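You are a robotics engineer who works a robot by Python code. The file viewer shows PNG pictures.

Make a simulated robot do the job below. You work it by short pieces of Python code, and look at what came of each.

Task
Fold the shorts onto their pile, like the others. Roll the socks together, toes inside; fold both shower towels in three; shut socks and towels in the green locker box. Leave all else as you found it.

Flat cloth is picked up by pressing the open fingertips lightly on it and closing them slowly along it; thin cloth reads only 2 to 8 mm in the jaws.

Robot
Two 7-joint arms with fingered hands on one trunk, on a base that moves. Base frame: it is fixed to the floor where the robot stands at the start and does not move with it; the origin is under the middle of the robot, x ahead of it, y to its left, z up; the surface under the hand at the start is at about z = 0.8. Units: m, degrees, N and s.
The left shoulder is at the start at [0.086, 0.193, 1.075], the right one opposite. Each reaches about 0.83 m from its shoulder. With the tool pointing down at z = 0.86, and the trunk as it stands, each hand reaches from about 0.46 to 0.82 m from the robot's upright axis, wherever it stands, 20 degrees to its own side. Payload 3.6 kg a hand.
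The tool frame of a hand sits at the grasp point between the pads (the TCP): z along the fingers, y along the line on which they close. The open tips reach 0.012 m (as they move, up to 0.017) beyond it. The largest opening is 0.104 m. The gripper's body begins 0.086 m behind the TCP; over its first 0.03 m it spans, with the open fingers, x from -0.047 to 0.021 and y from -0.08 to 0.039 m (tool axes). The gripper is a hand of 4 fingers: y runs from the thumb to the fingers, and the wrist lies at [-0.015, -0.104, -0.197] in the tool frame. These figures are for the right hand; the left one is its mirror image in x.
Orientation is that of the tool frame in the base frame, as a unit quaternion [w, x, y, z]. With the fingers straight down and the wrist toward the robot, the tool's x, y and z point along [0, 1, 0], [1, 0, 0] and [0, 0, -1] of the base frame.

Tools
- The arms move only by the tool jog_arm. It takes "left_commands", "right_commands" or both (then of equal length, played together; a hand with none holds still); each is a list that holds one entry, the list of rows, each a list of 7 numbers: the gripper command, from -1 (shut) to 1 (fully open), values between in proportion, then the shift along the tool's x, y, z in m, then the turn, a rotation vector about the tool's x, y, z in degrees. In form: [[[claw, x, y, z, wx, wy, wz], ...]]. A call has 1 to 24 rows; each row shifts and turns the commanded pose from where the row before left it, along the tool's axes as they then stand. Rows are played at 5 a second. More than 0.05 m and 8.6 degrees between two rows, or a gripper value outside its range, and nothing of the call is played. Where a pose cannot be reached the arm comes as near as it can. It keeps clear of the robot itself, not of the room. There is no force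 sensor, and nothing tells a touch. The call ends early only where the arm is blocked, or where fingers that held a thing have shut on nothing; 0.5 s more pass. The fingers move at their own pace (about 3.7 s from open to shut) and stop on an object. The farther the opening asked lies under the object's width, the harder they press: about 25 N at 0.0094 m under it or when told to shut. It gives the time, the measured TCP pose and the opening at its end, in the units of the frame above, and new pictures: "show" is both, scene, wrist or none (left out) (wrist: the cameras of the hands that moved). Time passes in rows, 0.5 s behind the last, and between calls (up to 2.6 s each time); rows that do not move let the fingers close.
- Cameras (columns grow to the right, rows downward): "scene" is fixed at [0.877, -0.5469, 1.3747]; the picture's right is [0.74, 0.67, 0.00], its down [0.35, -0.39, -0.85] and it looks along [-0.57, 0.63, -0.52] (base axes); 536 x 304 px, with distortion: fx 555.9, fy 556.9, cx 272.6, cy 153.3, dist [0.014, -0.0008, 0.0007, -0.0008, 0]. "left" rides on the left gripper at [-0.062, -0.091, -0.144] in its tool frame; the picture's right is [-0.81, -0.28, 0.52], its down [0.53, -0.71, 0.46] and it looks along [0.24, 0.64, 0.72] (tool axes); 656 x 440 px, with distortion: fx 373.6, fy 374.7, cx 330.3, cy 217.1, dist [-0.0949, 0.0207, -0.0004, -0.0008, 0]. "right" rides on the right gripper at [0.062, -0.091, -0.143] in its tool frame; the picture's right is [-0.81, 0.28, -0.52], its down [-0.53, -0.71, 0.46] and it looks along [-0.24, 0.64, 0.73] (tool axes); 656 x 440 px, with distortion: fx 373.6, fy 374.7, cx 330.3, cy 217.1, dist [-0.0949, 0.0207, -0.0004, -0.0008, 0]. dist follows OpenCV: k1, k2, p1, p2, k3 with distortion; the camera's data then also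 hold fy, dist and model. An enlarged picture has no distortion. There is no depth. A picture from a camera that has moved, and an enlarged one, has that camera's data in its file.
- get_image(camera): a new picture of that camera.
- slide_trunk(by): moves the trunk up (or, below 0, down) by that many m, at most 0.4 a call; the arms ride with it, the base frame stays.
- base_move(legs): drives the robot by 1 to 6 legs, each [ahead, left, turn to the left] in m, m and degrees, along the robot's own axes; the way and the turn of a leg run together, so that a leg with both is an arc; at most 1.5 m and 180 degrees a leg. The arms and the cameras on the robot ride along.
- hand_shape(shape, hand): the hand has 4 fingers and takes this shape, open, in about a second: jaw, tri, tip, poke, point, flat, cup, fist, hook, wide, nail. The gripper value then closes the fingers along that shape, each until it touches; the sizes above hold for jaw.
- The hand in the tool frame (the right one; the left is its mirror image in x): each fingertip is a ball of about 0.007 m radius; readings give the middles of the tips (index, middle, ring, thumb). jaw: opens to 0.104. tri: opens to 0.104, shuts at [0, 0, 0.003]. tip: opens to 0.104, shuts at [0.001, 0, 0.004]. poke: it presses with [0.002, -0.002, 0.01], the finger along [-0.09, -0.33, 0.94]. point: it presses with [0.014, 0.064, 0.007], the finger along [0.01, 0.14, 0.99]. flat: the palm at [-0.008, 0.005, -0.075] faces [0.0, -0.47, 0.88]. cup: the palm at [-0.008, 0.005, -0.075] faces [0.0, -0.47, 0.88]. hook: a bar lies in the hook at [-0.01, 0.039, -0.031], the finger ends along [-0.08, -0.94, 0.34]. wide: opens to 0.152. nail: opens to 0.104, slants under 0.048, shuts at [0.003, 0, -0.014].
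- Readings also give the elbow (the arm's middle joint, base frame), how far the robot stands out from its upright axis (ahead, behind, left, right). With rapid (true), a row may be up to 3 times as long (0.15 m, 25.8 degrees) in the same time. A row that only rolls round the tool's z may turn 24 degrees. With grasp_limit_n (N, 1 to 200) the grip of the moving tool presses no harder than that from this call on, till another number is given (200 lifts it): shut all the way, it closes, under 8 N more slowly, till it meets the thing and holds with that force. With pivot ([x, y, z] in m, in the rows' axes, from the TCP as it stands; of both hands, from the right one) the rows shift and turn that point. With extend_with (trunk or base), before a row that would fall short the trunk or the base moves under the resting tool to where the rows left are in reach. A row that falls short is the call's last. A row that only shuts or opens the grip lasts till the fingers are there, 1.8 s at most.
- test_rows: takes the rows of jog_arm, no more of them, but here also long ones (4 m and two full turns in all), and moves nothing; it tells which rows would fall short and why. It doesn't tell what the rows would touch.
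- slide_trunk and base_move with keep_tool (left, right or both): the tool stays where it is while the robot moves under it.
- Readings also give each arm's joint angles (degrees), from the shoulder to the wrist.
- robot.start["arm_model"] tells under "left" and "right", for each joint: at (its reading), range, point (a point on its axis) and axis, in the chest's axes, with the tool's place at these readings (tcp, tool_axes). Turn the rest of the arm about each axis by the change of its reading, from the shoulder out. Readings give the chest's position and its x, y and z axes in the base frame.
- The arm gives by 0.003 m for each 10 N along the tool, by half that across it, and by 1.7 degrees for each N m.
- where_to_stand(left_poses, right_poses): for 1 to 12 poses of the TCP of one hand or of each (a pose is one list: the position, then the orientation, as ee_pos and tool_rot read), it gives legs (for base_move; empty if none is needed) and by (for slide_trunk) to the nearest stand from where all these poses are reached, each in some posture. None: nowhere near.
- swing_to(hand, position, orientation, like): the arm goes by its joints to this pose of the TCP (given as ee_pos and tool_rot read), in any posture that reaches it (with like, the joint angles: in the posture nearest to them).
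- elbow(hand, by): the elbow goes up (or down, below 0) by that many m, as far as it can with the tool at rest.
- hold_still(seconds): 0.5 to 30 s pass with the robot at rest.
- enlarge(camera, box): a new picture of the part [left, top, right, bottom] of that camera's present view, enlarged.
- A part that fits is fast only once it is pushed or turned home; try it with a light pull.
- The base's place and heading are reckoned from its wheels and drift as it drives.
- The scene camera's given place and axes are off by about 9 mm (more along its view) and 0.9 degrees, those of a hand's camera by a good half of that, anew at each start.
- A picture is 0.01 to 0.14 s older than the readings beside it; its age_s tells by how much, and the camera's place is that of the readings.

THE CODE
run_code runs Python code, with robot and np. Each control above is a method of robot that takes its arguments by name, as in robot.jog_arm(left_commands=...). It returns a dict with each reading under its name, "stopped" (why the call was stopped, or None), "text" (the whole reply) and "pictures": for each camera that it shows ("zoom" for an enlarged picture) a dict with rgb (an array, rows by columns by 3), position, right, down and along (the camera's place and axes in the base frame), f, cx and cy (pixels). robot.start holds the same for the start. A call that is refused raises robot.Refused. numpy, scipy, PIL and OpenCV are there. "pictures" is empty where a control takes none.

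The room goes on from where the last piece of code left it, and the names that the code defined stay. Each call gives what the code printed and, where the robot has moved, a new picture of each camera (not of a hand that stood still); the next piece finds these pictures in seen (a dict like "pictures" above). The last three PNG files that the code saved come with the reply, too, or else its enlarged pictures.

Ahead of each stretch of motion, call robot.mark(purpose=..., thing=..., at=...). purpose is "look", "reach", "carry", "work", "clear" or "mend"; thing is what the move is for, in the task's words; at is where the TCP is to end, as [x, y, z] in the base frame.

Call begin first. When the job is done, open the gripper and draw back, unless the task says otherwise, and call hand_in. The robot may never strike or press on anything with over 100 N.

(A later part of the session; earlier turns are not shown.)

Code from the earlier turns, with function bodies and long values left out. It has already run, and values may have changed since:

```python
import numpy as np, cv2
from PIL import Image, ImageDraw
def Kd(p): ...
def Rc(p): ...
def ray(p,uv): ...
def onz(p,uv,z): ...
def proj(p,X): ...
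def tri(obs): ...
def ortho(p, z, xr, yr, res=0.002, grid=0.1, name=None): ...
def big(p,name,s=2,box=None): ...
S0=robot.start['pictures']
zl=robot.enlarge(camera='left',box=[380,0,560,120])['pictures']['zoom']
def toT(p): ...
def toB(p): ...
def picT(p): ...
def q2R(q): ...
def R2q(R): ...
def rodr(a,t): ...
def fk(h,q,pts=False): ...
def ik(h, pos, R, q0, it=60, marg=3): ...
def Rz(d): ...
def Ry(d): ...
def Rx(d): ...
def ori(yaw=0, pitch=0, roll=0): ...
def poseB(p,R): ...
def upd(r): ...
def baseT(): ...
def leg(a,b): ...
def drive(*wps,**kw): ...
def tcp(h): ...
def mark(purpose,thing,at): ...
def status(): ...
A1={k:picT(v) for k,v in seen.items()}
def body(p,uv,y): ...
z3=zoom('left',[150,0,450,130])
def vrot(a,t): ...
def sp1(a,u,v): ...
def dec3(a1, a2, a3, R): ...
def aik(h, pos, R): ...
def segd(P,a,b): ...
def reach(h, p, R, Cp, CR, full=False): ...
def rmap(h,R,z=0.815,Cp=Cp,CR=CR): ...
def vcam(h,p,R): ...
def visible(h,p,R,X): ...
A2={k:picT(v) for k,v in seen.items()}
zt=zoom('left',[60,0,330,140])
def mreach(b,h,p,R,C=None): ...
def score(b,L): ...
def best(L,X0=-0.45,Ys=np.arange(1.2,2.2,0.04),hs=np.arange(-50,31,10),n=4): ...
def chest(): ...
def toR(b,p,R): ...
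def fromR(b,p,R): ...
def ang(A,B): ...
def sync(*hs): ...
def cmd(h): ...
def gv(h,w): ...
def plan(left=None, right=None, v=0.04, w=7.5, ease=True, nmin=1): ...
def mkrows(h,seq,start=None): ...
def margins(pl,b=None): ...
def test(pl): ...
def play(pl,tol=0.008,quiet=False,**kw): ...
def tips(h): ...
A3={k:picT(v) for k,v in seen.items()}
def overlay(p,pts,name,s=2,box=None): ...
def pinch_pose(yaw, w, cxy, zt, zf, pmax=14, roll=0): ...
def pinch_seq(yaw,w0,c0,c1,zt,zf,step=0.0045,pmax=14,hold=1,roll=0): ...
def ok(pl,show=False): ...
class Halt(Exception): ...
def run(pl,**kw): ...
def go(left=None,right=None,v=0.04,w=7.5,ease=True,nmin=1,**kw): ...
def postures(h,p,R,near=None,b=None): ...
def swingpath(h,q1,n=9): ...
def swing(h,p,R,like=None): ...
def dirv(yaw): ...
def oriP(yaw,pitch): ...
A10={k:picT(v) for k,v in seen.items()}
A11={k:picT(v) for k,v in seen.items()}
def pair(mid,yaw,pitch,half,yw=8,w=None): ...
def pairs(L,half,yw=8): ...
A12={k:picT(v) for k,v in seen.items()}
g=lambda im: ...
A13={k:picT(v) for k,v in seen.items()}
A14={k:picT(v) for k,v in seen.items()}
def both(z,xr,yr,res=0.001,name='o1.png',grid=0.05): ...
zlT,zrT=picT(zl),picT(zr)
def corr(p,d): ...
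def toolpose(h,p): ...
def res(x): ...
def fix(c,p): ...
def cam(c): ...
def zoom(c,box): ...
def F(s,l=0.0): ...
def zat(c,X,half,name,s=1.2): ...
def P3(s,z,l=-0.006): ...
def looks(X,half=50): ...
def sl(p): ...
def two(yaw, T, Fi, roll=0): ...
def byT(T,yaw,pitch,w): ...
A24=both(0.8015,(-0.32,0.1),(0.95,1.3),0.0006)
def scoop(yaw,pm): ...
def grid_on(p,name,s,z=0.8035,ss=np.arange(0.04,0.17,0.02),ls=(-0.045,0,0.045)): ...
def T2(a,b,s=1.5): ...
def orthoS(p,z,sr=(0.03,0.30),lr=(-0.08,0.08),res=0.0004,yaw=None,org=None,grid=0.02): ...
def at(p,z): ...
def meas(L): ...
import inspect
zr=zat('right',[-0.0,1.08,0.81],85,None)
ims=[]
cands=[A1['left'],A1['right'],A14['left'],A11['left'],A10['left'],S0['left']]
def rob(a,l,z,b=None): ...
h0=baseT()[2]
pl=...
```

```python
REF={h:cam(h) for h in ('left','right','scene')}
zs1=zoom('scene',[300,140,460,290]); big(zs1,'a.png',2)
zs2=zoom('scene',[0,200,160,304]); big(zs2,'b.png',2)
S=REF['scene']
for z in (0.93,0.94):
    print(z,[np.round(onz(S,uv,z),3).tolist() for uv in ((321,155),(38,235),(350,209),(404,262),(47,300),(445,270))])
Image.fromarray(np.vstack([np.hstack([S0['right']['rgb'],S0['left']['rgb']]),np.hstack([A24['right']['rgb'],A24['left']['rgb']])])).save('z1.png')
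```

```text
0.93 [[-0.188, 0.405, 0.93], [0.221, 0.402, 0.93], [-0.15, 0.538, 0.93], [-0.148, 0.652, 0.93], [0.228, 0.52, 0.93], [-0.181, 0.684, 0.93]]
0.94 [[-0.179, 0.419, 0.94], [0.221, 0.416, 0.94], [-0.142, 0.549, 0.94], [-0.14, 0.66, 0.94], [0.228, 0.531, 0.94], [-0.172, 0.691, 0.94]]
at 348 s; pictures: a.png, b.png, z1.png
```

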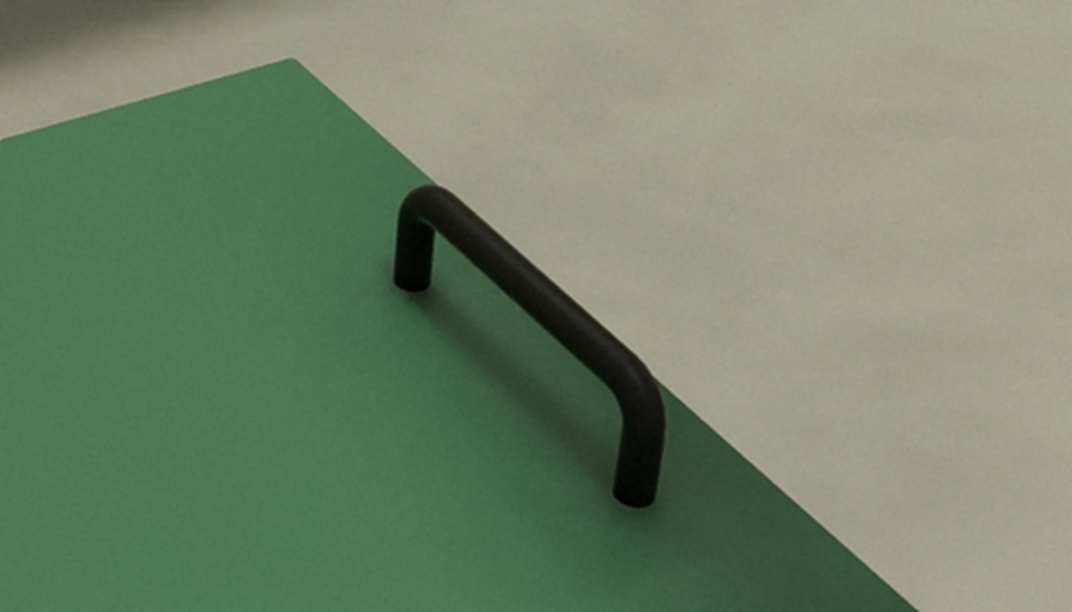

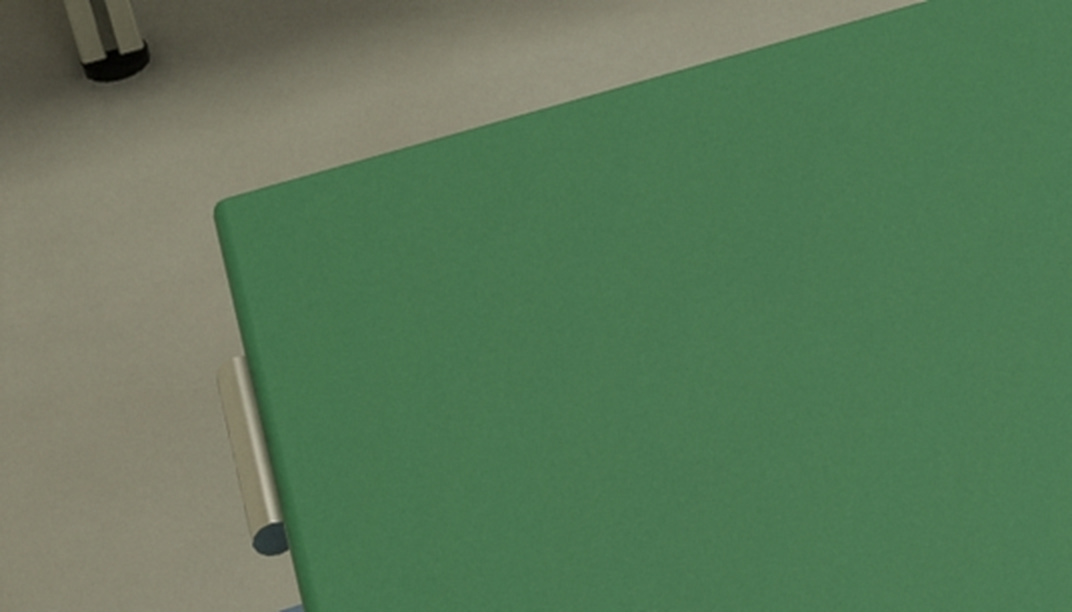

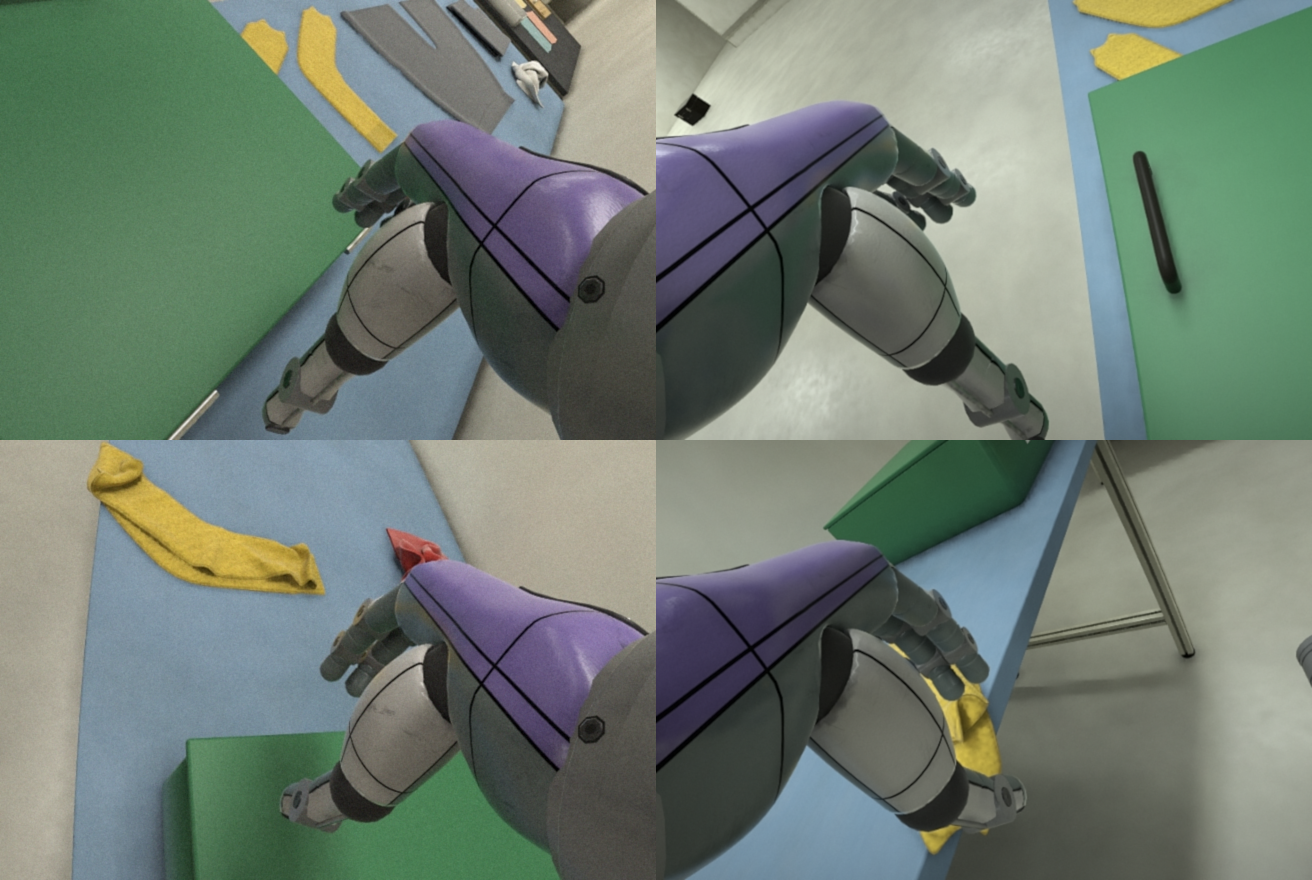

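```python
big(zrT,'a.png',1.6)
im=Image.fromarray(S0['right']['rgb']).crop((440,0,600,110)).resize((1280,880),Image.LANCZOS); im.save('b.png')
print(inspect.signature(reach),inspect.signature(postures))
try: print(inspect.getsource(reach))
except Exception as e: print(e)
print(robot.start['arm_model']['right'])
```

```text
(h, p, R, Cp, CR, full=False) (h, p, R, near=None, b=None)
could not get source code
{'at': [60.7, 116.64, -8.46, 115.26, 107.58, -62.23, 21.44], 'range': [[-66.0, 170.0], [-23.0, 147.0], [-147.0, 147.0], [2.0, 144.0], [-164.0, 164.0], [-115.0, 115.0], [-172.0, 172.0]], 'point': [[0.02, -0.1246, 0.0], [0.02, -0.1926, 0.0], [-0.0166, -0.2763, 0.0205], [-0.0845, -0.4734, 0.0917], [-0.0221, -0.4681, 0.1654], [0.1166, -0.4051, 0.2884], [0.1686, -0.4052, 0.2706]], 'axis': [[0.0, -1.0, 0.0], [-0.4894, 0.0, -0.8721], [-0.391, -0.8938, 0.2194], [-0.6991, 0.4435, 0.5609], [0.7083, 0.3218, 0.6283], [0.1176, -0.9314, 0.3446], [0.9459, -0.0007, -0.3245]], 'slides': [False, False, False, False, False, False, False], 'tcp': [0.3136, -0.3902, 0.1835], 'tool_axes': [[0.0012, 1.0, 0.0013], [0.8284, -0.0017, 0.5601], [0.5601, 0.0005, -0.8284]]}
at 348 s; pictures: a.png, b.png
```

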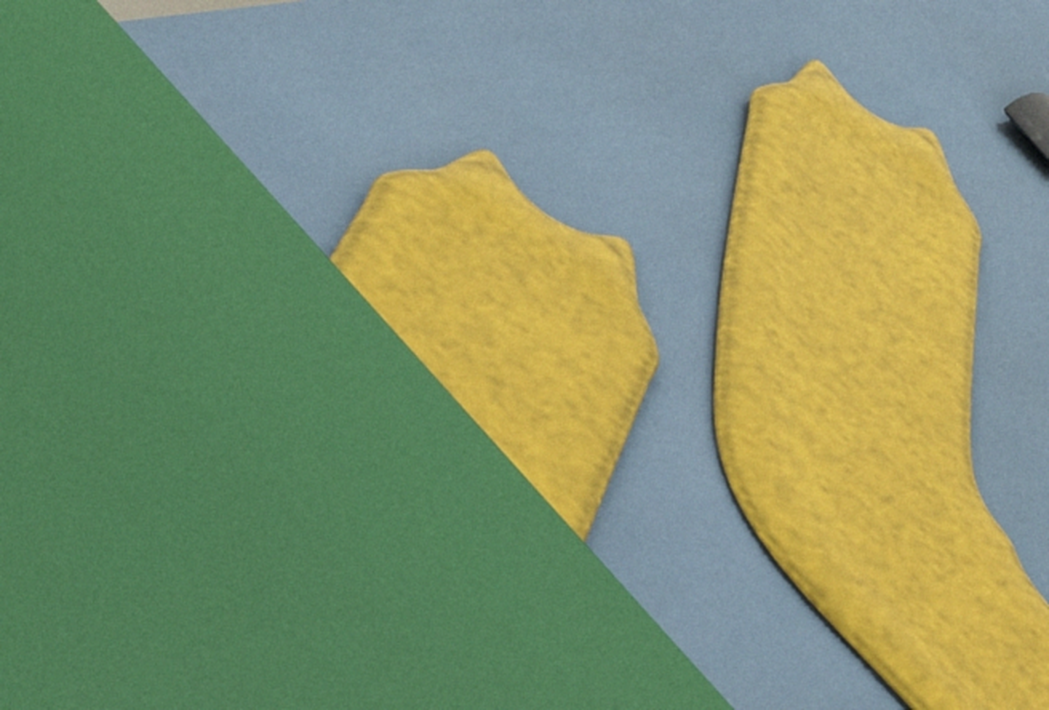

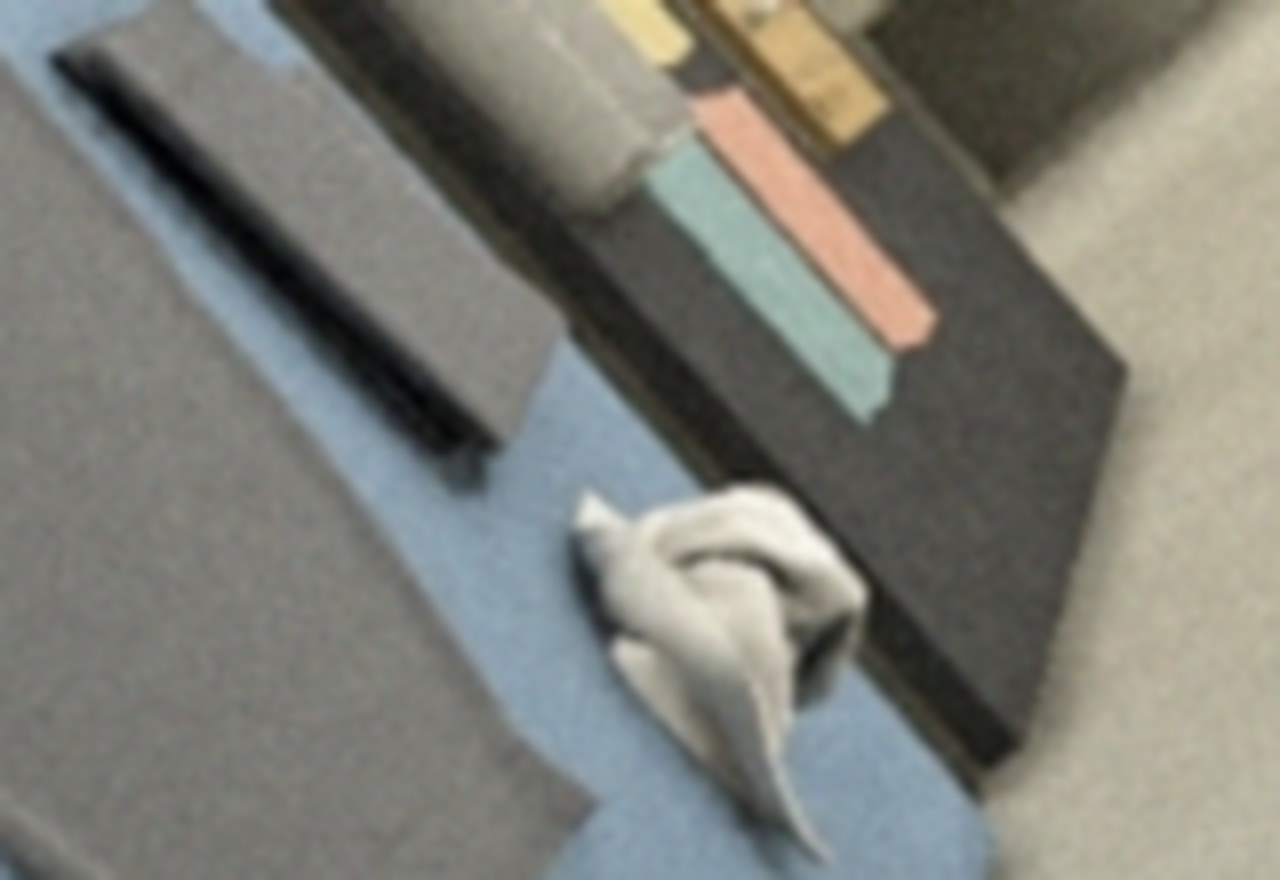

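```python
HG=np.array([0.228,0.932])   # hinge X,z
def lidpt(phi,r,n,y):
    # point at r from the hinge along the lid, n above the hinge plane; lid angle phi
    a=np.radians(phi); d=np.array([-np.cos(a),np.sin(a)]); nn=np.array([np.sin(a),np.cos(a)])
    q=HG+r*d+n*nn; return np.array([q[0],y,q[1]])
C=chest()
LR=[('right',lidpt(ph,0.371,0.037,0.60),ori(0,pt)) for ph,pt in ((0,5),(15,0),(30,-8),(45,-15))]
LL=[('left',lidpt(ph,r,-0.012,0.70),ori(0,pt)) for ph,r,pt in ((45,0.27,70),(70,0.27,75),(95,0.25,80),(108,0.22,80))]
LC=[('left',lidpt(105,0.39,0,0.70),ori(0,50))]
for X0 in (-0.62,-0.58,-0.54,-0.50,-0.46):
  for Y0,h in ((0.60,0),(0.70,0),(0.50,0),(0.60,-12),(0.75,-12)):
    print(X0,Y0,h,[round(mreach((X0,Y0,h),hh,p,R,C)) for hh,p,R in LR],[round(mreach((X0,Y0,h),hh,p,R,C)) for hh,p,R in LL+LC])
```

```text
-0.62 0.6 0 [20, 18, 15, -99] [25, 51, 39, -99, -99]
-0.62 0.7 0 [11, 21, 15, -99] [33, 42, 22, -99, -99]
-0.62 0.5 0 [24, 19, 15, -99] [23, 49, 49, -99, -99]
-0.62 0.6 -12 [27, 23, 17, -99] [15, 39, 57, 45, -99]
-0.62 0.75 -12 [18, 26, 18, -99] [28, 47, 38, -99, -99]
-0.58 0.6 0 [13, 17, 14, 8] [16, 40, 46, 37, -99]
-0.58 0.7 0 [3, 17, 12, 8] [24, 43, 32, 19, -99]
-0.58 0.5 0 [22, 17, 14, -99] [14, 38, 55, 46, -99]
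-0.58 0.6 -12 [22, 21, 15, -99] [6, 29, 61, 58, -99]
-0.58 0.75 -12 [10, 24, 17, -99] [21, 42, 45, 37, -99]
-0.54 0.6 0 [7, 16, 12, 6] [7, 30, 52, 46, -99]
-0.54 0.7 0 [-99, 14, 9, 6] [17, 38, 38, 31, -99]
-0.54 0.5 0 [19, 14, 12, -99] [5, 28, 60, 56, -99]
-0.54 0.6 -12 [15, 19, 13, 5] [-99, 20, 49, 63, 17]
-0.54 0.75 -12 [2, 20, 15, 8] [14, 33, 48, 44, -99]
-0.5 0.6 0 [-3, 13, 9, 5] [-99, 21, 50, 52, 14]
-0.5 0.7 0 [-99, 7, 9, 5] [10, 29, 42, 37, -99]
-0.5 0.5 0 [6, 14, 9, 5] [-99, 19, 48, 61, 24]
-0.5 0.6 -12 [-3, 16, 12, 7] [-99, 12, 38, 51, 38]
-0.5 0.75 -12 [-99, 12, 13, 7] [8, 25, 48, 48, 20]
-0.46 0.6 0 [-99, 11, 8, 5] [-99, 12, 39, 51, 32]
-0.46 0.7 0 [-99, 2, 10, 3] [3, 21, 44, 42, 21]
-0.46 0.5 0 [-10, 10, 8, 3] [-99, 10, 37, 49, 38]
-0.46 0.6 -12 [-21, 14, 11, 6] [-99, 3, 29, 40, 43]
-0.46 0.75 -12 [-99, 6, 10, 6] [2, 18, 41, 48, 31]
at 348 s; pictures: none, as the robot has not moved
```

```python
def edgeR(phi,al,be):
    a=np.radians(phi); d=np.array([-np.cos(a),0,np.sin(a)]); n=np.array([np.sin(a),0,np.cos(a)]); e=np.array([0,1.,0])
    al,be=np.radians(al),np.radians(be)
    z0=-np.cos(al)*e-np.sin(al)*d
    z=np.cos(be)*z0+np.sin(be)*n; y=np.cos(be)*n-np.sin(be)*z0
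    return np.column_stack([np.cross(y,z),y,z])
res=[]
import itertools,time
t0=time.time()
for b in [(-0.58,0.58,0),(-0.54,0.55,0),(-0.54,0.62,-12),(-0.54,0.72,-20),(-0.56,0.66,-20)]:
    mr=[round(mreach(b,'right',lidpt(ph,0.371,0.028,0.59),ori(0,pt),C)) for ph,pt in ((0,12),(20,10),(40,8))]
    out=[]
    for al,be,r in itertools.product((0,25,50),(0,15,30),(0.24,0.32)):
        m=[round(mreach(b,'left',lidpt(ph,r,0.002,0.75),edgeR(ph,al,be),C)) for ph in (40,70,105)]
        out.append((min(m),al,be,r,m))
    print(b,mr,sorted(out)[::-1][:4])
print(time.time()-t0)
```

```text
(-0.58, 0.58, 0) [10, 16, 15] [(-99, 50, 30, 0.32, [14, 49, -99]), (-99, 50, 30, 0.24, [25, 50, -99]), (-99, 50, 15, 0.32, [15, 52, -99]), (-99, 50, 15, 0.24, [28, 60, -99])]
(-0.54, 0.55, 0) [2, 13, 11] [(34, 0, 30, 0.24, [45, 49, 34]), (-99, 50, 30, 0.32, [7, 41, -99]), (-99, 50, 30, 0.24, [22, 41, -99]), (-99, 50, 15, 0.32, [9, 52, -99])]
(-0.54, 0.62, -12) [3, 18, 15] [(38, 0, 15, 0.24, [39, 48, 38]), (33, 0, 30, 0.24, [33, 36, 60]), (19, 25, 30, 0.24, [19, 33, 48]), (16, 0, 30, 0.32, [16, 32, 37])]
(-0.54, 0.72, -20) [3, 22, 18] [(30, 0, 15, 0.24, [30, 38, 57]), (26, 0, 30, 0.24, [26, 29, 62]), (26, 0, 0, 0.24, [36, 49, 26]), (15, 25, 15, 0.24, [15, 34, 37])]
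(-0.56, 0.66, -20) [11, 21, 19] [(37, 0, 15, 0.24, [37, 46, 43]), (32, 0, 30, 0.24, [32, 35, 62]), (16, 25, 30, 0.24, [16, 31, 51]), (14, 0, 30, 0.32, [14, 30, 41])]
0.32828307151794434
at 348 s; pictures: none, as the robot has not moved
```

```python
mark('reach','locker box lid',[-0.143,0.6,0.96])
drive((-0.57,0.66,-20))
status()
PB={h:cam(h) for h in ('left','right','scene')}
```

```text
legs [[0.001, -0.277, -33.9]] base [ -0.5723   0.6638 -20.2   ]
t 350.9 base [ -0.5723   0.6638 -20.2   ] chest [-0.5075  0.6399  1.0874] trunk [-0.306, 0.23]
left [-0.0876  0.6438  1.0797] z [-0.1574  0.0582 -0.9858] y [ 0.9246 -0.3419 -0.1678] w 0.0589 q [154.3, 49.4, -84.1, 114.2, 95.1, -96.6, 65.0] elb [-0.169   0.9526  1.192 ]
right [-0.1906  0.3628  1.08  ] z [-0.1634  0.0578 -0.9849] y [ 0.9252 -0.3375 -0.1733] w 0.0593 q [154.4, 49.5, -84.3, 113.7, 95.4, -96.7, 64.5] elb [-0.4535  0.1818  1.193 ]
at 351 s; pictures: scene, right, left
```

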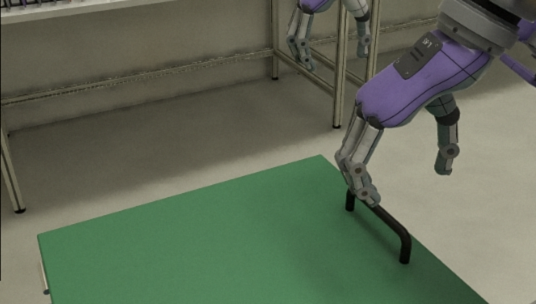

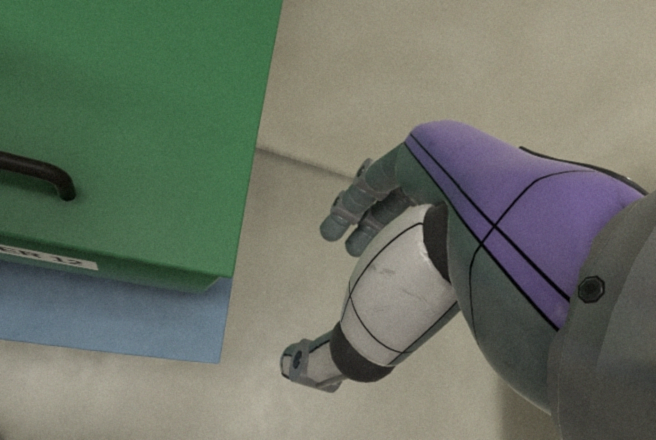

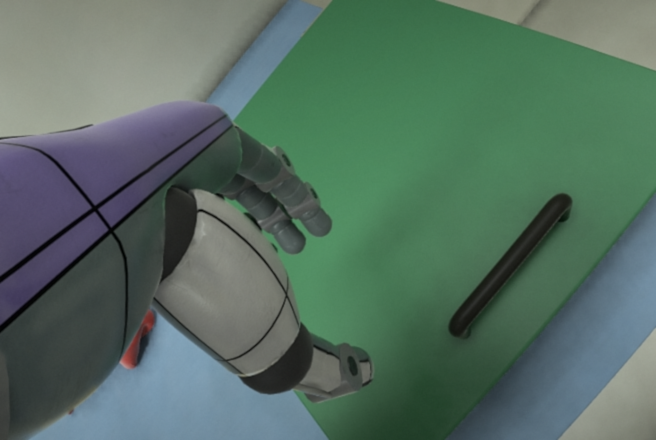

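```python
Lc,Rc,Sc=PB['left'],PB['right'],PB['scene']
zl=zoom('left',[420,160,640,360]); zr=zoom('right',[0,130,260,310])
big(zl,'z1.png',1.5); big(zr,'z2.png',1.5)
r=tri([(Lc,(564,216)),(Rc,(67,196))]); print('right foot',np.round(r[0],4),np.round(r[1],4))
r=tri([(Lc,(562,203)),(Rc,(62,175))]); print('right corner',np.round(r[0],4),np.round(r[1],4))
for z in (0.932,0.937,0.942):
    print(z,'L:',[np.round(onz(Lc,uv,z),3)[:2].tolist() for uv in ((332,0),(236,121),(303,405),(328,439),(447,439),(655,186),(438,0),(655,70),(464,333))])
    print('   R:',[np.round(onz(Rc,uv,z),3)[:2].tolist() for uv in ((233,276),(283,0),(0,246),(67,196))])
```

```text
Traceback (most recent call last):
  File "code161", line 2, in <module>
    zl=zoom('left',[420,160,640,360]); zr=zoom('right',[0,130,260,310])
  File "code68", line 5, in zoom
    def zoom(c,box): return fix(c,robot.enlarge(camera=c,box=[int(b) for b in box])['pictures']['zoom'])
                            ~~~^^^^^^^^^^^^^^^^^^^^^^^^^^^^^^^^^^^^^^^^^^^^^^^^^^^^^^^^^^^^^^^^^^^^^^^^^
  File "code68", line 3, in fix
    def fix(c,p): return corr(picT(p),DC[c]) if c in DC else picT(p)
                         ~~~~^^^^^^^^^^^^^^^
  File "code67", line 16, in corr
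    q=dict(p); R=Rc(p); R2=R@Rot.from_rotvec(d[3:]).as_matrix()
                 ~~^^^
TypeError: 'dict' object is not callable
at 351 s; pictures: 632_zoom.png
```

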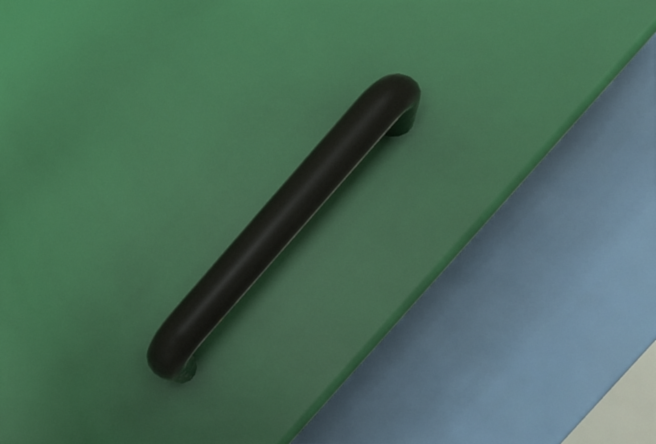

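```python
def Rc(p): return np.array([p['right'],p['down'],p['along']],float).T
q=cam('left'); print([np.abs(np.array(q[k])-np.array(PB['left'][k])).max() for k in ('position','right','down','along')])
PL,PR,PS=PB['left'],PB['right'],PB['scene']
r=tri([(PL,(564,216)),(PR,(67,196))]); print('right foot',np.round(r[0],4),np.round(r[1],4))
r=tri([(PL,(562,203)),(PR,(62,175))]); print('right corner',np.round(r[0],4),np.round(r[1],4))
for z in (0.932,0.937,0.942):
    print(z,'L:',[np.round(onz(PL,uv,z),3)[:2].tolist() for uv in ((332,0),(236,121),(303,405),(328,439),(447,439),(655,186),(438,0),(655,70),(464,333))])
    print('   R:',[np.round(onz(PR,uv,z),3)[:2].tolist() for uv in ((233,276),(283,0),(0,246),(67,196))])
for z in (0.965,0.97,0.975): print(z,[np.round(onz(PL,uv,z),4).tolist() for uv in ((550,213),(465,314))],np.round(onz(PR,(10,162),z),4),np.round(onz(PR,(40,169),z),4))
```

```text
[np.float64(2.4635652429161325e-07), np.float64(4.784045225914024e-05), np.float64(6.183135474180368e-05), np.float64(4.268886598091104e-05)]
right foot [-0.1289  0.5152  0.9424] [0.0007 0.0007]
right corner [-0.1256  0.5165  0.9695] [0.0019 0.0019]
0.932 L: [[0.251, 0.414], [0.246, 0.617], [-0.069, 0.765], [-0.104, 0.764], [-0.166, 0.691], [-0.163, 0.46], [0.106, 0.374], [-0.114, 0.375], [-0.127, 0.626]]
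   R: [[-0.161, 0.38], [0.187, 0.38], [-0.172, 0.547], [-0.125, 0.517]]
0.937 L: [[0.244, 0.418], [0.239, 0.617], [-0.071, 0.762], [-0.105, 0.762], [-0.166, 0.689], [-0.163, 0.462], [0.101, 0.378], [-0.115, 0.379], [-0.128, 0.626]]
   R: [[-0.163, 0.381], [0.18, 0.381], [-0.173, 0.545], [-0.126, 0.516]]
0.942 L: [[0.236, 0.421], [0.232, 0.617], [-0.073, 0.759], [-0.106, 0.759], [-0.166, 0.688], [-0.163, 0.465], [0.097, 0.382], [-0.116, 0.383], [-0.128, 0.626]]
   R: [[-0.164, 0.382], [0.173, 0.382], [-0.174, 0.543], [-0.128, 0.515]]
0.965 [[-0.1247, 0.5258, 0.965], [-0.1244, 0.6143, 0.965]] [-0.1217  0.5496  0.965 ] [-0.1214  0.5313  0.965 ]
0.97 [[-0.1256, 0.5274, 0.97], [-0.1253, 0.6142, 0.97]] [-0.1236  0.5477  0.97  ] [-0.1234  0.5297  0.97  ]
0.975 [[-0.1265, 0.5289, 0.975], [-0.1262, 0.6141, 0.975]] [-0.1256  0.5458  0.975 ] [-0.1254  0.5281  0.975 ]
at 351 s; pictures: none, as the robot has not moved
```

```python
HG=np.array([0.242,0.936])
sync('left','right')
Re=edgeR(40,0,18); pe=lidpt(40,0.24,0.002,0.742)
pre=pe-0.085*Re[:,2]
print(pe,pre)
mark('reach','locker box lid',[-0.127,0.579,0.967])
from scipy.spatial.transform import Rotation as Rot, Slerp
R0=cmd('left')[1] if isinstance(cmd('left'),(tuple,list)) else None
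Rm=Slerp([0,1],Rot.from_matrix([R0,Re]))(0.45).as_matrix()
pl=plan(left=[(np.array([-0.04,0.79,1.09]),Rm,0.05),(pre,Re,0.045)],
        right=[(np.array([-0.16,0.50,1.06]),ori(-8,2),0.05),(np.array([-0.133,0.579,1.005]),ori(0,10),0.042)],v=0.04,w=8)
ok(pl,True)
```

```text
[0.0594 0.742  1.0918] [0.0426 0.8228 1.0717]
left 15 rows, margins [22, 21, 19, 17, 17, 18, 19, 20, 22, 25, 28, 32, 36, 41, 44]
right 15 rows, margins [15, 14, 14, 14, 14, 14, 14, 14, 15, 16, 17, 18, 19, 21, 21]
TEST: left hand would fall short: row 12, 13, 14, 15 (row 12: joint 1, 5 at its end (1 is at the shoulder); short by 0.012 m and 8.0 degrees; another posture of the arm reaches the last pose; with extend_with the robot looks for a place from which the rows are in reach)
left fingertips at the last pose, as now bent (base frame): [[0.759, -0.341, 1.104], [0.755, -0.353, 1.093], [0.754, -0.366, 1.081], [0.752, -0.295, 1.045]]
right fingertips at the last pose, as now bent (base frame): [[0.571, -0.104, 1.001], [0.557, -0.094, 1.0], [0.544, -0.083, 1.003], [0.614, -0.044, 1.002]]
at 351 s; pictures: scene
```

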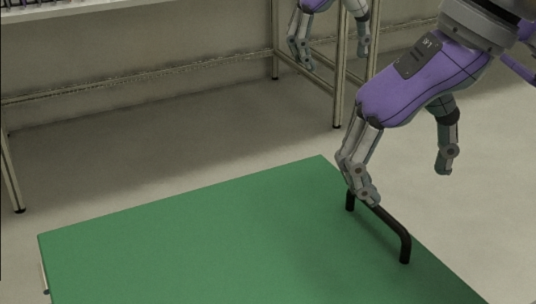

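```python
for nm,(p,R) in (('pre',(pre,Re)),('70',(lidpt(70,0.24,0.002,0.742),edgeR(70,0,18))),('105',(lidpt(105,0.24,0.002,0.742),edgeR(105,0,18)))):
    o=postures('left',p,R); print(nm); 
    for x in (o or [])[:14]: print('  ',x)
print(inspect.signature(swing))
```

```text
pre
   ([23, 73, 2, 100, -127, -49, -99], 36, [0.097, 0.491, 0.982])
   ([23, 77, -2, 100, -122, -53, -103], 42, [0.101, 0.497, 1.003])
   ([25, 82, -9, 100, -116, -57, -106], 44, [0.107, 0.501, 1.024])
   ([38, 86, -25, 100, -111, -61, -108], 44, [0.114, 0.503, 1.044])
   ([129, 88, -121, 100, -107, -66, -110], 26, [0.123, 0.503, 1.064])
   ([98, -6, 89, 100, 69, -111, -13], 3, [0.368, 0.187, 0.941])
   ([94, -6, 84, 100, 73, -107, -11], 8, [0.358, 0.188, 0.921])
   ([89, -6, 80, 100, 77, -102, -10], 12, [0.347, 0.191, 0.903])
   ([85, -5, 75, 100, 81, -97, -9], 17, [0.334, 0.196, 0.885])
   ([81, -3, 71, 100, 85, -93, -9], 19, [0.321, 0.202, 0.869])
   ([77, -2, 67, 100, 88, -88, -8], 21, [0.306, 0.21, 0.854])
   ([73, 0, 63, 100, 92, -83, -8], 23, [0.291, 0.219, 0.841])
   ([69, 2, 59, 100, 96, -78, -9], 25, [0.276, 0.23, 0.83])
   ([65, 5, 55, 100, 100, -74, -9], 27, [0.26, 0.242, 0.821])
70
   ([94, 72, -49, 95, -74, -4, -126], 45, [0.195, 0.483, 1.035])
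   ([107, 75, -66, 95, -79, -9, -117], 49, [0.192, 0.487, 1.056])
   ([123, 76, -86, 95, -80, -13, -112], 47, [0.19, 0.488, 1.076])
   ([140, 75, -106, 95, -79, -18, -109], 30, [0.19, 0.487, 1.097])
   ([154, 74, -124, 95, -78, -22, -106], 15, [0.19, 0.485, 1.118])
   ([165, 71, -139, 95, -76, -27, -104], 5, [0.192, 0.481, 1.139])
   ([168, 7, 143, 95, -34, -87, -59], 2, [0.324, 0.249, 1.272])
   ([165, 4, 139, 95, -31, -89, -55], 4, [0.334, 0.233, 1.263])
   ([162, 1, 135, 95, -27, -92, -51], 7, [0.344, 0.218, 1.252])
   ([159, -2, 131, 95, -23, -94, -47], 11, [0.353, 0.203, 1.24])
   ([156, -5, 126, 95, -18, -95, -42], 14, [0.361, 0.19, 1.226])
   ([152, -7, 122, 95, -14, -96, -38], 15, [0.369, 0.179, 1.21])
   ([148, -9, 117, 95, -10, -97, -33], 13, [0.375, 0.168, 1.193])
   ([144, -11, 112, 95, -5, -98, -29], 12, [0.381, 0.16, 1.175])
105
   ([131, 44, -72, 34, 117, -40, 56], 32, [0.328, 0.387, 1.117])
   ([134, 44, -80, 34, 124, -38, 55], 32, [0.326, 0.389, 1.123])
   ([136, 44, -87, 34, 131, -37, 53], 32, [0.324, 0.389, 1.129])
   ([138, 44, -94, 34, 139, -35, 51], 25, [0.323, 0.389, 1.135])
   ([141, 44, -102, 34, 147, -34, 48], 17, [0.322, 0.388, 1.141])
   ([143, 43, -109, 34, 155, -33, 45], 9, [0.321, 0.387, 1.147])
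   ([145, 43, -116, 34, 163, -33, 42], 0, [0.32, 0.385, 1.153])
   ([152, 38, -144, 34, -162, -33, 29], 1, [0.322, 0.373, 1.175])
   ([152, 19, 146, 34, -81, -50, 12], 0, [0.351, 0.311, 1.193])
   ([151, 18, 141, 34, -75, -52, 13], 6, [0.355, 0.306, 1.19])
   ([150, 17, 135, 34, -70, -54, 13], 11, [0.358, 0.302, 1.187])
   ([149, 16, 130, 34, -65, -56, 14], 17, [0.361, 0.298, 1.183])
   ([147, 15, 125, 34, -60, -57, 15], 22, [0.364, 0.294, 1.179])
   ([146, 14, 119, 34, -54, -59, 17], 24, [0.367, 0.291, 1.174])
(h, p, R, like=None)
at 351 s; pictures: none, as the robot has not moved
```

```python
Re=edgeR(42,0,18); pe=lidpt(42,0.24,0.002,0.742); pre=pe-0.085*Re[:,2]
mark('reach','locker box lid',pre)
swing('left',pre,Re,like=[100,85,-85,100,70,63,71])
sync('left','right')
mark('reach','locker box lid',[-0.127,0.579,0.967])
pl=plan(right=[(np.array([-0.16,0.50,1.06]),ori(-8,2),0.05),(np.array([-0.133,0.579,1.005]),ori(0,10),0.042)],v=0.04,w=8)
ok(pl,True); run(pl); status()
zat('right',[-0.127,0.575,0.975],90,'z1.png',1.3); big(zoom('scene',[280,110,480,290]),'z2.png',1.5)
```

```text
Traceback (most recent call last):
  File "code165", line 3, in <module>
    swing('left',pre,Re,like=[100,85,-85,100,70,63,71])
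    ~~~~~^^^^^^^^^^^^^^^^^^^^^^^^^^^^^^^^^^^^^^^^^^^^^^
  File "code41", line 5, in swing
    r=upd(robot.swing_to(**kw)); sync(h); return r
          ~~~~~~~~~~~~~~^^^^^^
Refused: it found no way there; nothing moved
at 351 s; pictures: scene
```

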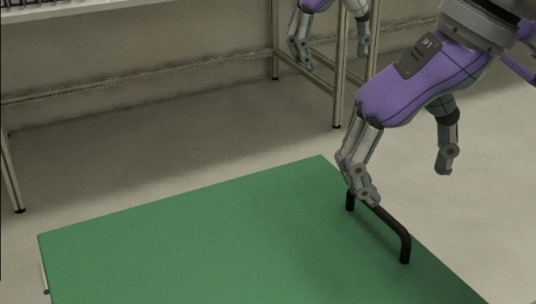

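```python
sync('left','right')
arc=[(lidpt(ph,0.24,0.002,0.742),edgeR(ph,0,18),0.0) for ph in (42,55,70,85,100,108)]
for via in [((0.0,0.80,1.10),(-25,50)),((0.02,0.82,1.10),(-45,45)),((0.03,0.82,1.10),(-35,70)),((0.0,0.80,1.08),(-60,20))]:
    v=(np.array(via[0]),ori(*via[1]),0.05)
    pl=plan(left=[v,(pre,Re,0.045)],v=0.045,w=8.4,ease=False)
    print(via,len(pl['left']) if isinstance(pl,dict) else None)
    ok(pl,True)
```

```text
((0.0, 0.8, 1.1), (-25, 50)) 18
left 18 rows, margins [24, 20, 17, 14, 13, 13, 13, 16, 20, 23, 26, 29, 32, 35, 38, 40, 42, 43]
TEST: left hand would fall short: row 13, 14, 15, 16, 17, 18 (row 13: joint 1, 5 at its end (1 is at the shoulder); short by 0.003 m and 4.0 degrees; another posture of the arm reaches the last pose; with extend_with the robot looks for a place from which the rows are in reach)
left fingertips at the last pose, as now bent (base frame): [[0.757, -0.347, 1.11], [0.753, -0.359, 1.098], [0.752, -0.371, 1.086], [0.751, -0.299, 1.053]]
((0.02, 0.82, 1.1), (-45, 45)) 19
left 19 rows, margins [24, 24, 24, 25, 27, 30, 33, 35, 38, 40, 41, 38, 32, 37, 42, 44, 45, 44, 43]
TEST: left hand would fall short: row 13, 14, 15, 16, 17, 18, 19 (row 13: joint 1, 5 at its end (1 is at the shoulder); short by 0.003 m and 6.0 degrees; another posture of the arm reaches the last pose; with extend_with the robot looks for a place from which the rows are in reach)
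left fingertips at the last pose, as now bent (base frame): [[0.757, -0.347, 1.11], [0.753, -0.359, 1.098], [0.752, -0.371, 1.086], [0.751, -0.298, 1.052]]
((0.03, 0.82, 1.1), (-35, 70)) 20
left 20 rows, margins [24, 20, 17, 15, 14, 14, 16, 17, 20, 22, 25, 28, 31, 34, 36, 38, 40, 41, 42, 43]
TEST: left hand would fall short: row 13, 14, 15, 16, 17, 18, 19, 20 (row 13: joint 1, 5 at its end (1 is at the shoulder); short by 0.004 m and 8.0 degrees; another posture of the arm reaches the last pose; with extend_with the robot looks for a place from which the rows are in reach)
left fingertips at the last pose, as now bent (base frame): [[0.757, -0.347, 1.11], [0.753, -0.359, 1.098], [0.752, -0.371, 1.086], [0.751, -0.299, 1.053]]
((0.0, 0.8, 1.08), (-60, 20)) 20
left 20 rows, margins [23, 28, 30, 33, 37, 41, 39, 36, 37, 37, 39, 38, 39, 34, 32, 36, 40, 46, 46, 43]
at 351 s; pictures: scene
```

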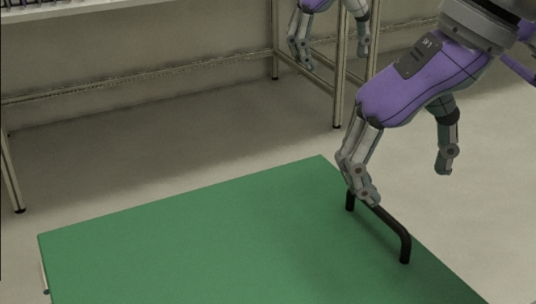

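```python
v=(np.array([0.0,0.80,1.08]),ori(-60,20),0.05)
pl=plan(left=[v,(pre,Re,0.045)]+arc,v=0.045,w=8.4,ease=False)
print(ok(pl,True))
```

```text
left 36 rows, margins [23, 28, 30, 33, 37, 41, 39, 36, 37, 37, 39, 38, 39, 33, 32, 36, 40, 45, 46, 43, 43, 43, 42, 41, 40, 39, 39, 40, 39, 41, 46, 53, 62, 66, 49, -99]
True
at 351 s; pictures: scene
```

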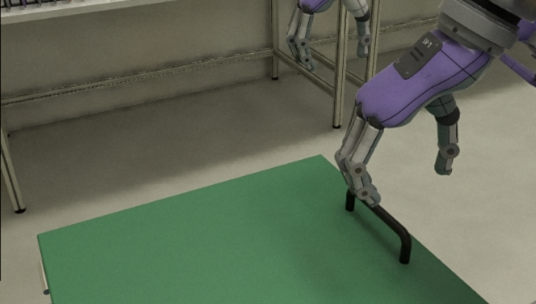

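```python
mark('reach','locker box lid',[-0.127,0.579,0.967])
pl=plan(left=[v,(pre,Re,0.045)],right=[(np.array([-0.165,0.48,1.06]),ori(-8,2),0.05),(np.array([-0.133,0.579,1.005]),ori(0,10),0.042)],v=0.045,w=8.4,ease=False)
run(pl); status()
zat('right',[-0.127,0.575,0.975],90,'z1.png',1.3); big(zoom('scene',[280,110,480,290]),'z2.png',1.5)
```

```text
left at [0.0473 0.8226 1.079 ] err [-0.1 -0.3  0.4] mm 0.3 deg, width 0.0449
right at [-0.1329  0.5786  1.0042] err [ 0.1 -0.4 -0.8] mm 0.3 deg, width 0.0417
t 357.2 base [ -0.5724   0.6636 -20.2   ] chest [-0.5079  0.6396  1.0877] trunk [-0.306, 0.23]
left [0.0473 0.8226 1.079 ] z [ 0.2085 -0.9499  0.233 ] y [0.6329 0.3126 0.7083] w 0.0449 q [41.8, 31.2, 29.3, 100.2, 139.5, -39.7, -27.5] elb [-0.3086  0.9561  0.823 ]
right [-0.1329  0.5786  1.0042] z [ 0.0159  0.054  -0.9984] y [ 0.9404 -0.3399 -0.0034] w 0.0417 q [150.9, 14.5, -90.8, 115.8, 79.5, -88.5, 103.0] elb [-0.3176  0.3111  1.217 ]
at 357 s; pictures: scene, right, left, z1.png, z2.png
```

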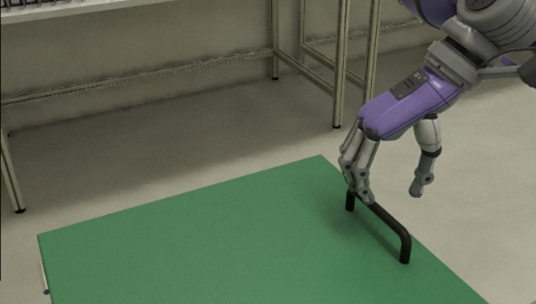

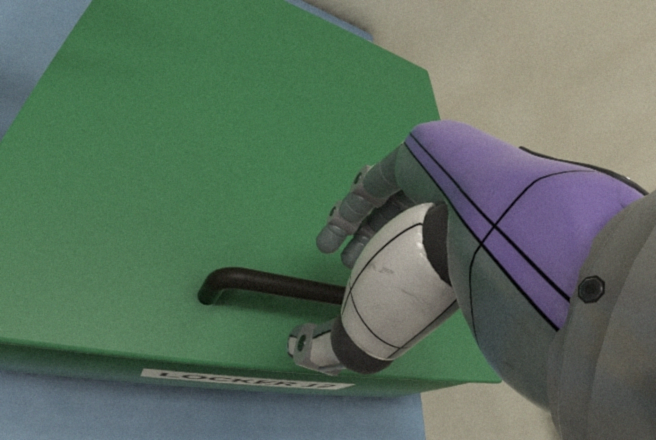

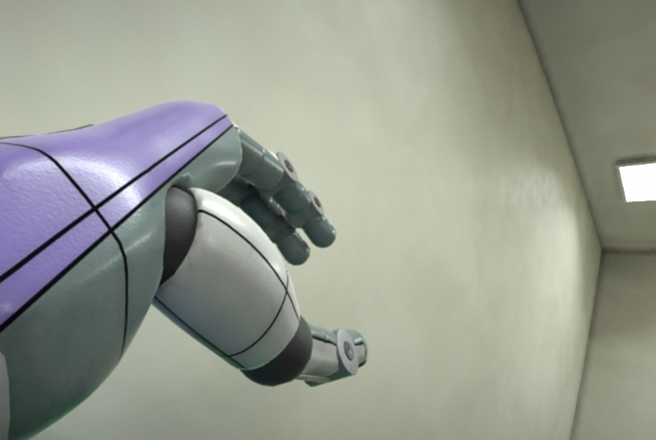

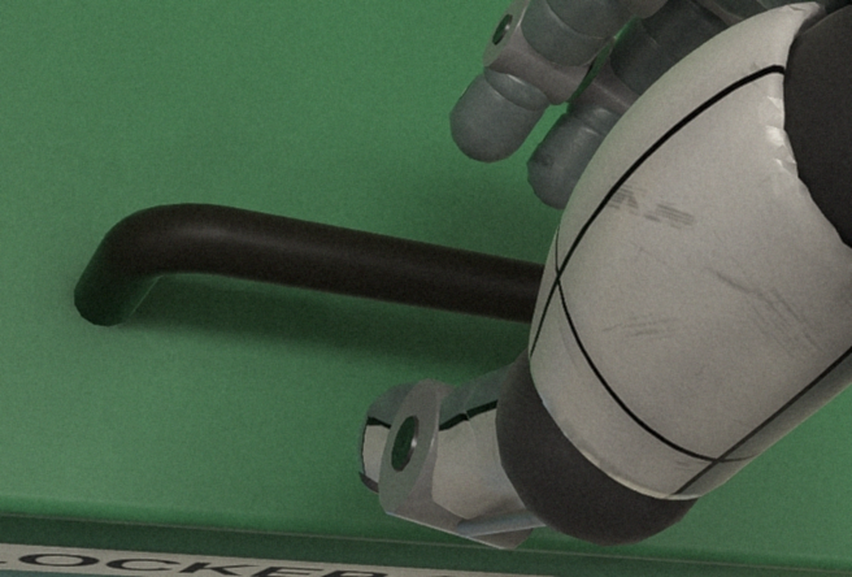

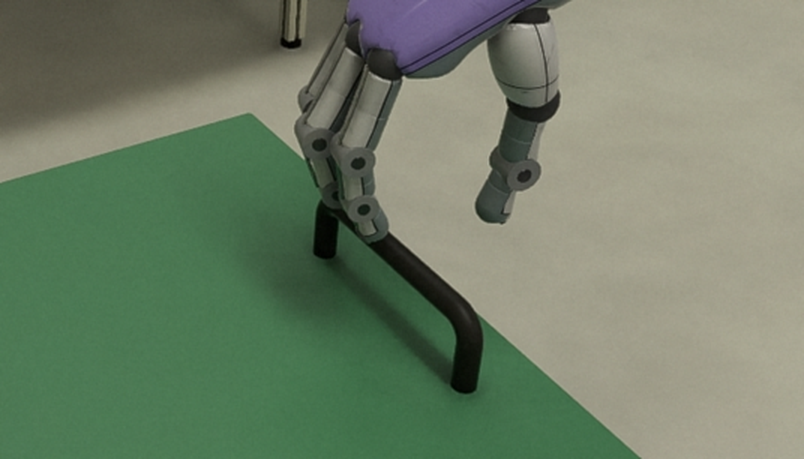

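```python
R0=np.array([[0,1.,0],[1,0,0],[0,0,-1]])
print(np.round(ori(0,10),3), np.round(ori(-53,36),3)[:,1])
import types,builtins,dis
used=set()
def gl(co):
    for i in dis.get_instructions(co):
        if i.opname=='LOAD_GLOBAL': used.add(i.argval)
    for c_ in co.co_consts:
        if isinstance(c_,types.CodeType): gl(c_)
for k,f in list(globals().items()):
    if isinstance(f,types.FunctionType) and f.__globals__ is globals(): gl(f.__code__)
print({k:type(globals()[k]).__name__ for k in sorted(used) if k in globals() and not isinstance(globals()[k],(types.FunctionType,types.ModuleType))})
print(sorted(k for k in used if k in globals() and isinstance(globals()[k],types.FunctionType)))
PR2=cam('right')
for z in (0.97,0.975,0.98): print(z,np.round(onz(PR2,(250,279),z),4),np.round(onz(PR2,(330,293),z),4), np.round(onz(PR2,(208,298),0.942),4))
```

```text
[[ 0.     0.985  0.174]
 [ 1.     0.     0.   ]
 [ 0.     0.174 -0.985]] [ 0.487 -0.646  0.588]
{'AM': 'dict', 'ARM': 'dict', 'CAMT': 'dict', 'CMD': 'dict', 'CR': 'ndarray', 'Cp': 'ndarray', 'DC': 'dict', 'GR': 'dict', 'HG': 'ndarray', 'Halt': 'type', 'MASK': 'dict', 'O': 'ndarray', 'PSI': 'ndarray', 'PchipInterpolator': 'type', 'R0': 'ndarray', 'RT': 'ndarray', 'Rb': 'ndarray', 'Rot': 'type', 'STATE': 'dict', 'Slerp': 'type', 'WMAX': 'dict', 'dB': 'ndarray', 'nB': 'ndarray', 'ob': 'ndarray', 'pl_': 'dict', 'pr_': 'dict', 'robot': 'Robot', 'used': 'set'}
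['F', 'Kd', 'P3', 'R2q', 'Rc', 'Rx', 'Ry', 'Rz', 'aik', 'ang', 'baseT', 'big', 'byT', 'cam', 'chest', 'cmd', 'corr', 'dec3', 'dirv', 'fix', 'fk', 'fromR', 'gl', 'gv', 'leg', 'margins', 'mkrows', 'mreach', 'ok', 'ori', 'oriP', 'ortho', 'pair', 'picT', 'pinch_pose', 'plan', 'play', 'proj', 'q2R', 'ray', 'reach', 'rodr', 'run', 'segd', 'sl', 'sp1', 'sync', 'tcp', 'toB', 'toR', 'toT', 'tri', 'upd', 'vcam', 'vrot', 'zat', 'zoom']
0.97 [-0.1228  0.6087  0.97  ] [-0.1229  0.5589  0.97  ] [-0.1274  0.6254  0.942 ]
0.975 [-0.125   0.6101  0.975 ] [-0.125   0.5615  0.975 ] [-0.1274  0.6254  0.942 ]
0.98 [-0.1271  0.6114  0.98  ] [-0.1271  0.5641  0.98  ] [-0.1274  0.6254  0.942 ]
at 357 s; pictures: none, as the robot has not moved
```

```python
r=robot.elbow(hand='left',by=0.14); upd(r); print(r['stopped']); sync('left','right')
def barpose(phi,pitch,y=0.579):
    R=ori(0,pitch); return lidpt(phi,0.369,0.042,y)+0.008*R[:,2],R
mark('reach','locker box lid',barpose(0,12)[0])
p0,Rg=barpose(0,12)
pl=plan(right=[(p0+np.array([-0.003,0,0.024]),ori(-3,10),0.042),(p0,Rg,0.036)],v=0.02,w=8)
ok(pl,True); run(pl)
run(plan(right=[(p0,Rg,0.0)]*3,ease=False))
status(); print(tips('right'))
zat('right',[-0.127,0.575,0.975],90,'z1.png',1.3); big(zoom('scene',[280,110,480,290]),'z2.png',1.5)
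```

```text
STOPPED: stopped (left hand): the arm was blocked; the commanded pose is now the measured one
stopped (left hand): the arm was blocked; the commanded pose is now the measured one
right 5 rows, margins [22, 23, 19, 17, 16]
right at [-0.1245  0.5794  0.9694] err [ 0.9  0.4 -0.8] mm 0.0 deg, width 0.0347
right at [-0.1244  0.5795  0.9684] err [ 0.9  0.5 -1.8] mm 0.2 deg, width 0.0074
t 363.8 base [ -0.5725   0.6635 -20.2   ] chest [-0.508  0.639  1.088] trunk [-0.307, 0.23]
left [0.0463 0.823  1.0801] z [ 0.2073 -0.951   0.2294] y [0.6339 0.3092 0.7089] w 0.0452 q [43.7, 28.5, 31.6, 100.3, 133.6, -42.2, -23.0] elb [-0.3048  0.9426  0.818 ]
right [-0.1244  0.5795  0.9684] z [ 0.2063 -0.0018 -0.9785] y [0.9785 0.0018 0.2063] w 0.0074 q [146.8, 19.1, -96.9, 127.4, 57.9, -78.1, 95.8] elb [-0.321   0.2854  1.192 ]
[[-0.1146  0.5837  0.9677]
 [-0.1133  0.5695  0.9674]
 [-0.1128  0.5529  0.9705]
 [-0.1309  0.5796  0.9651]]
at 364 s; pictures: scene, right, z1.png, z2.png
```

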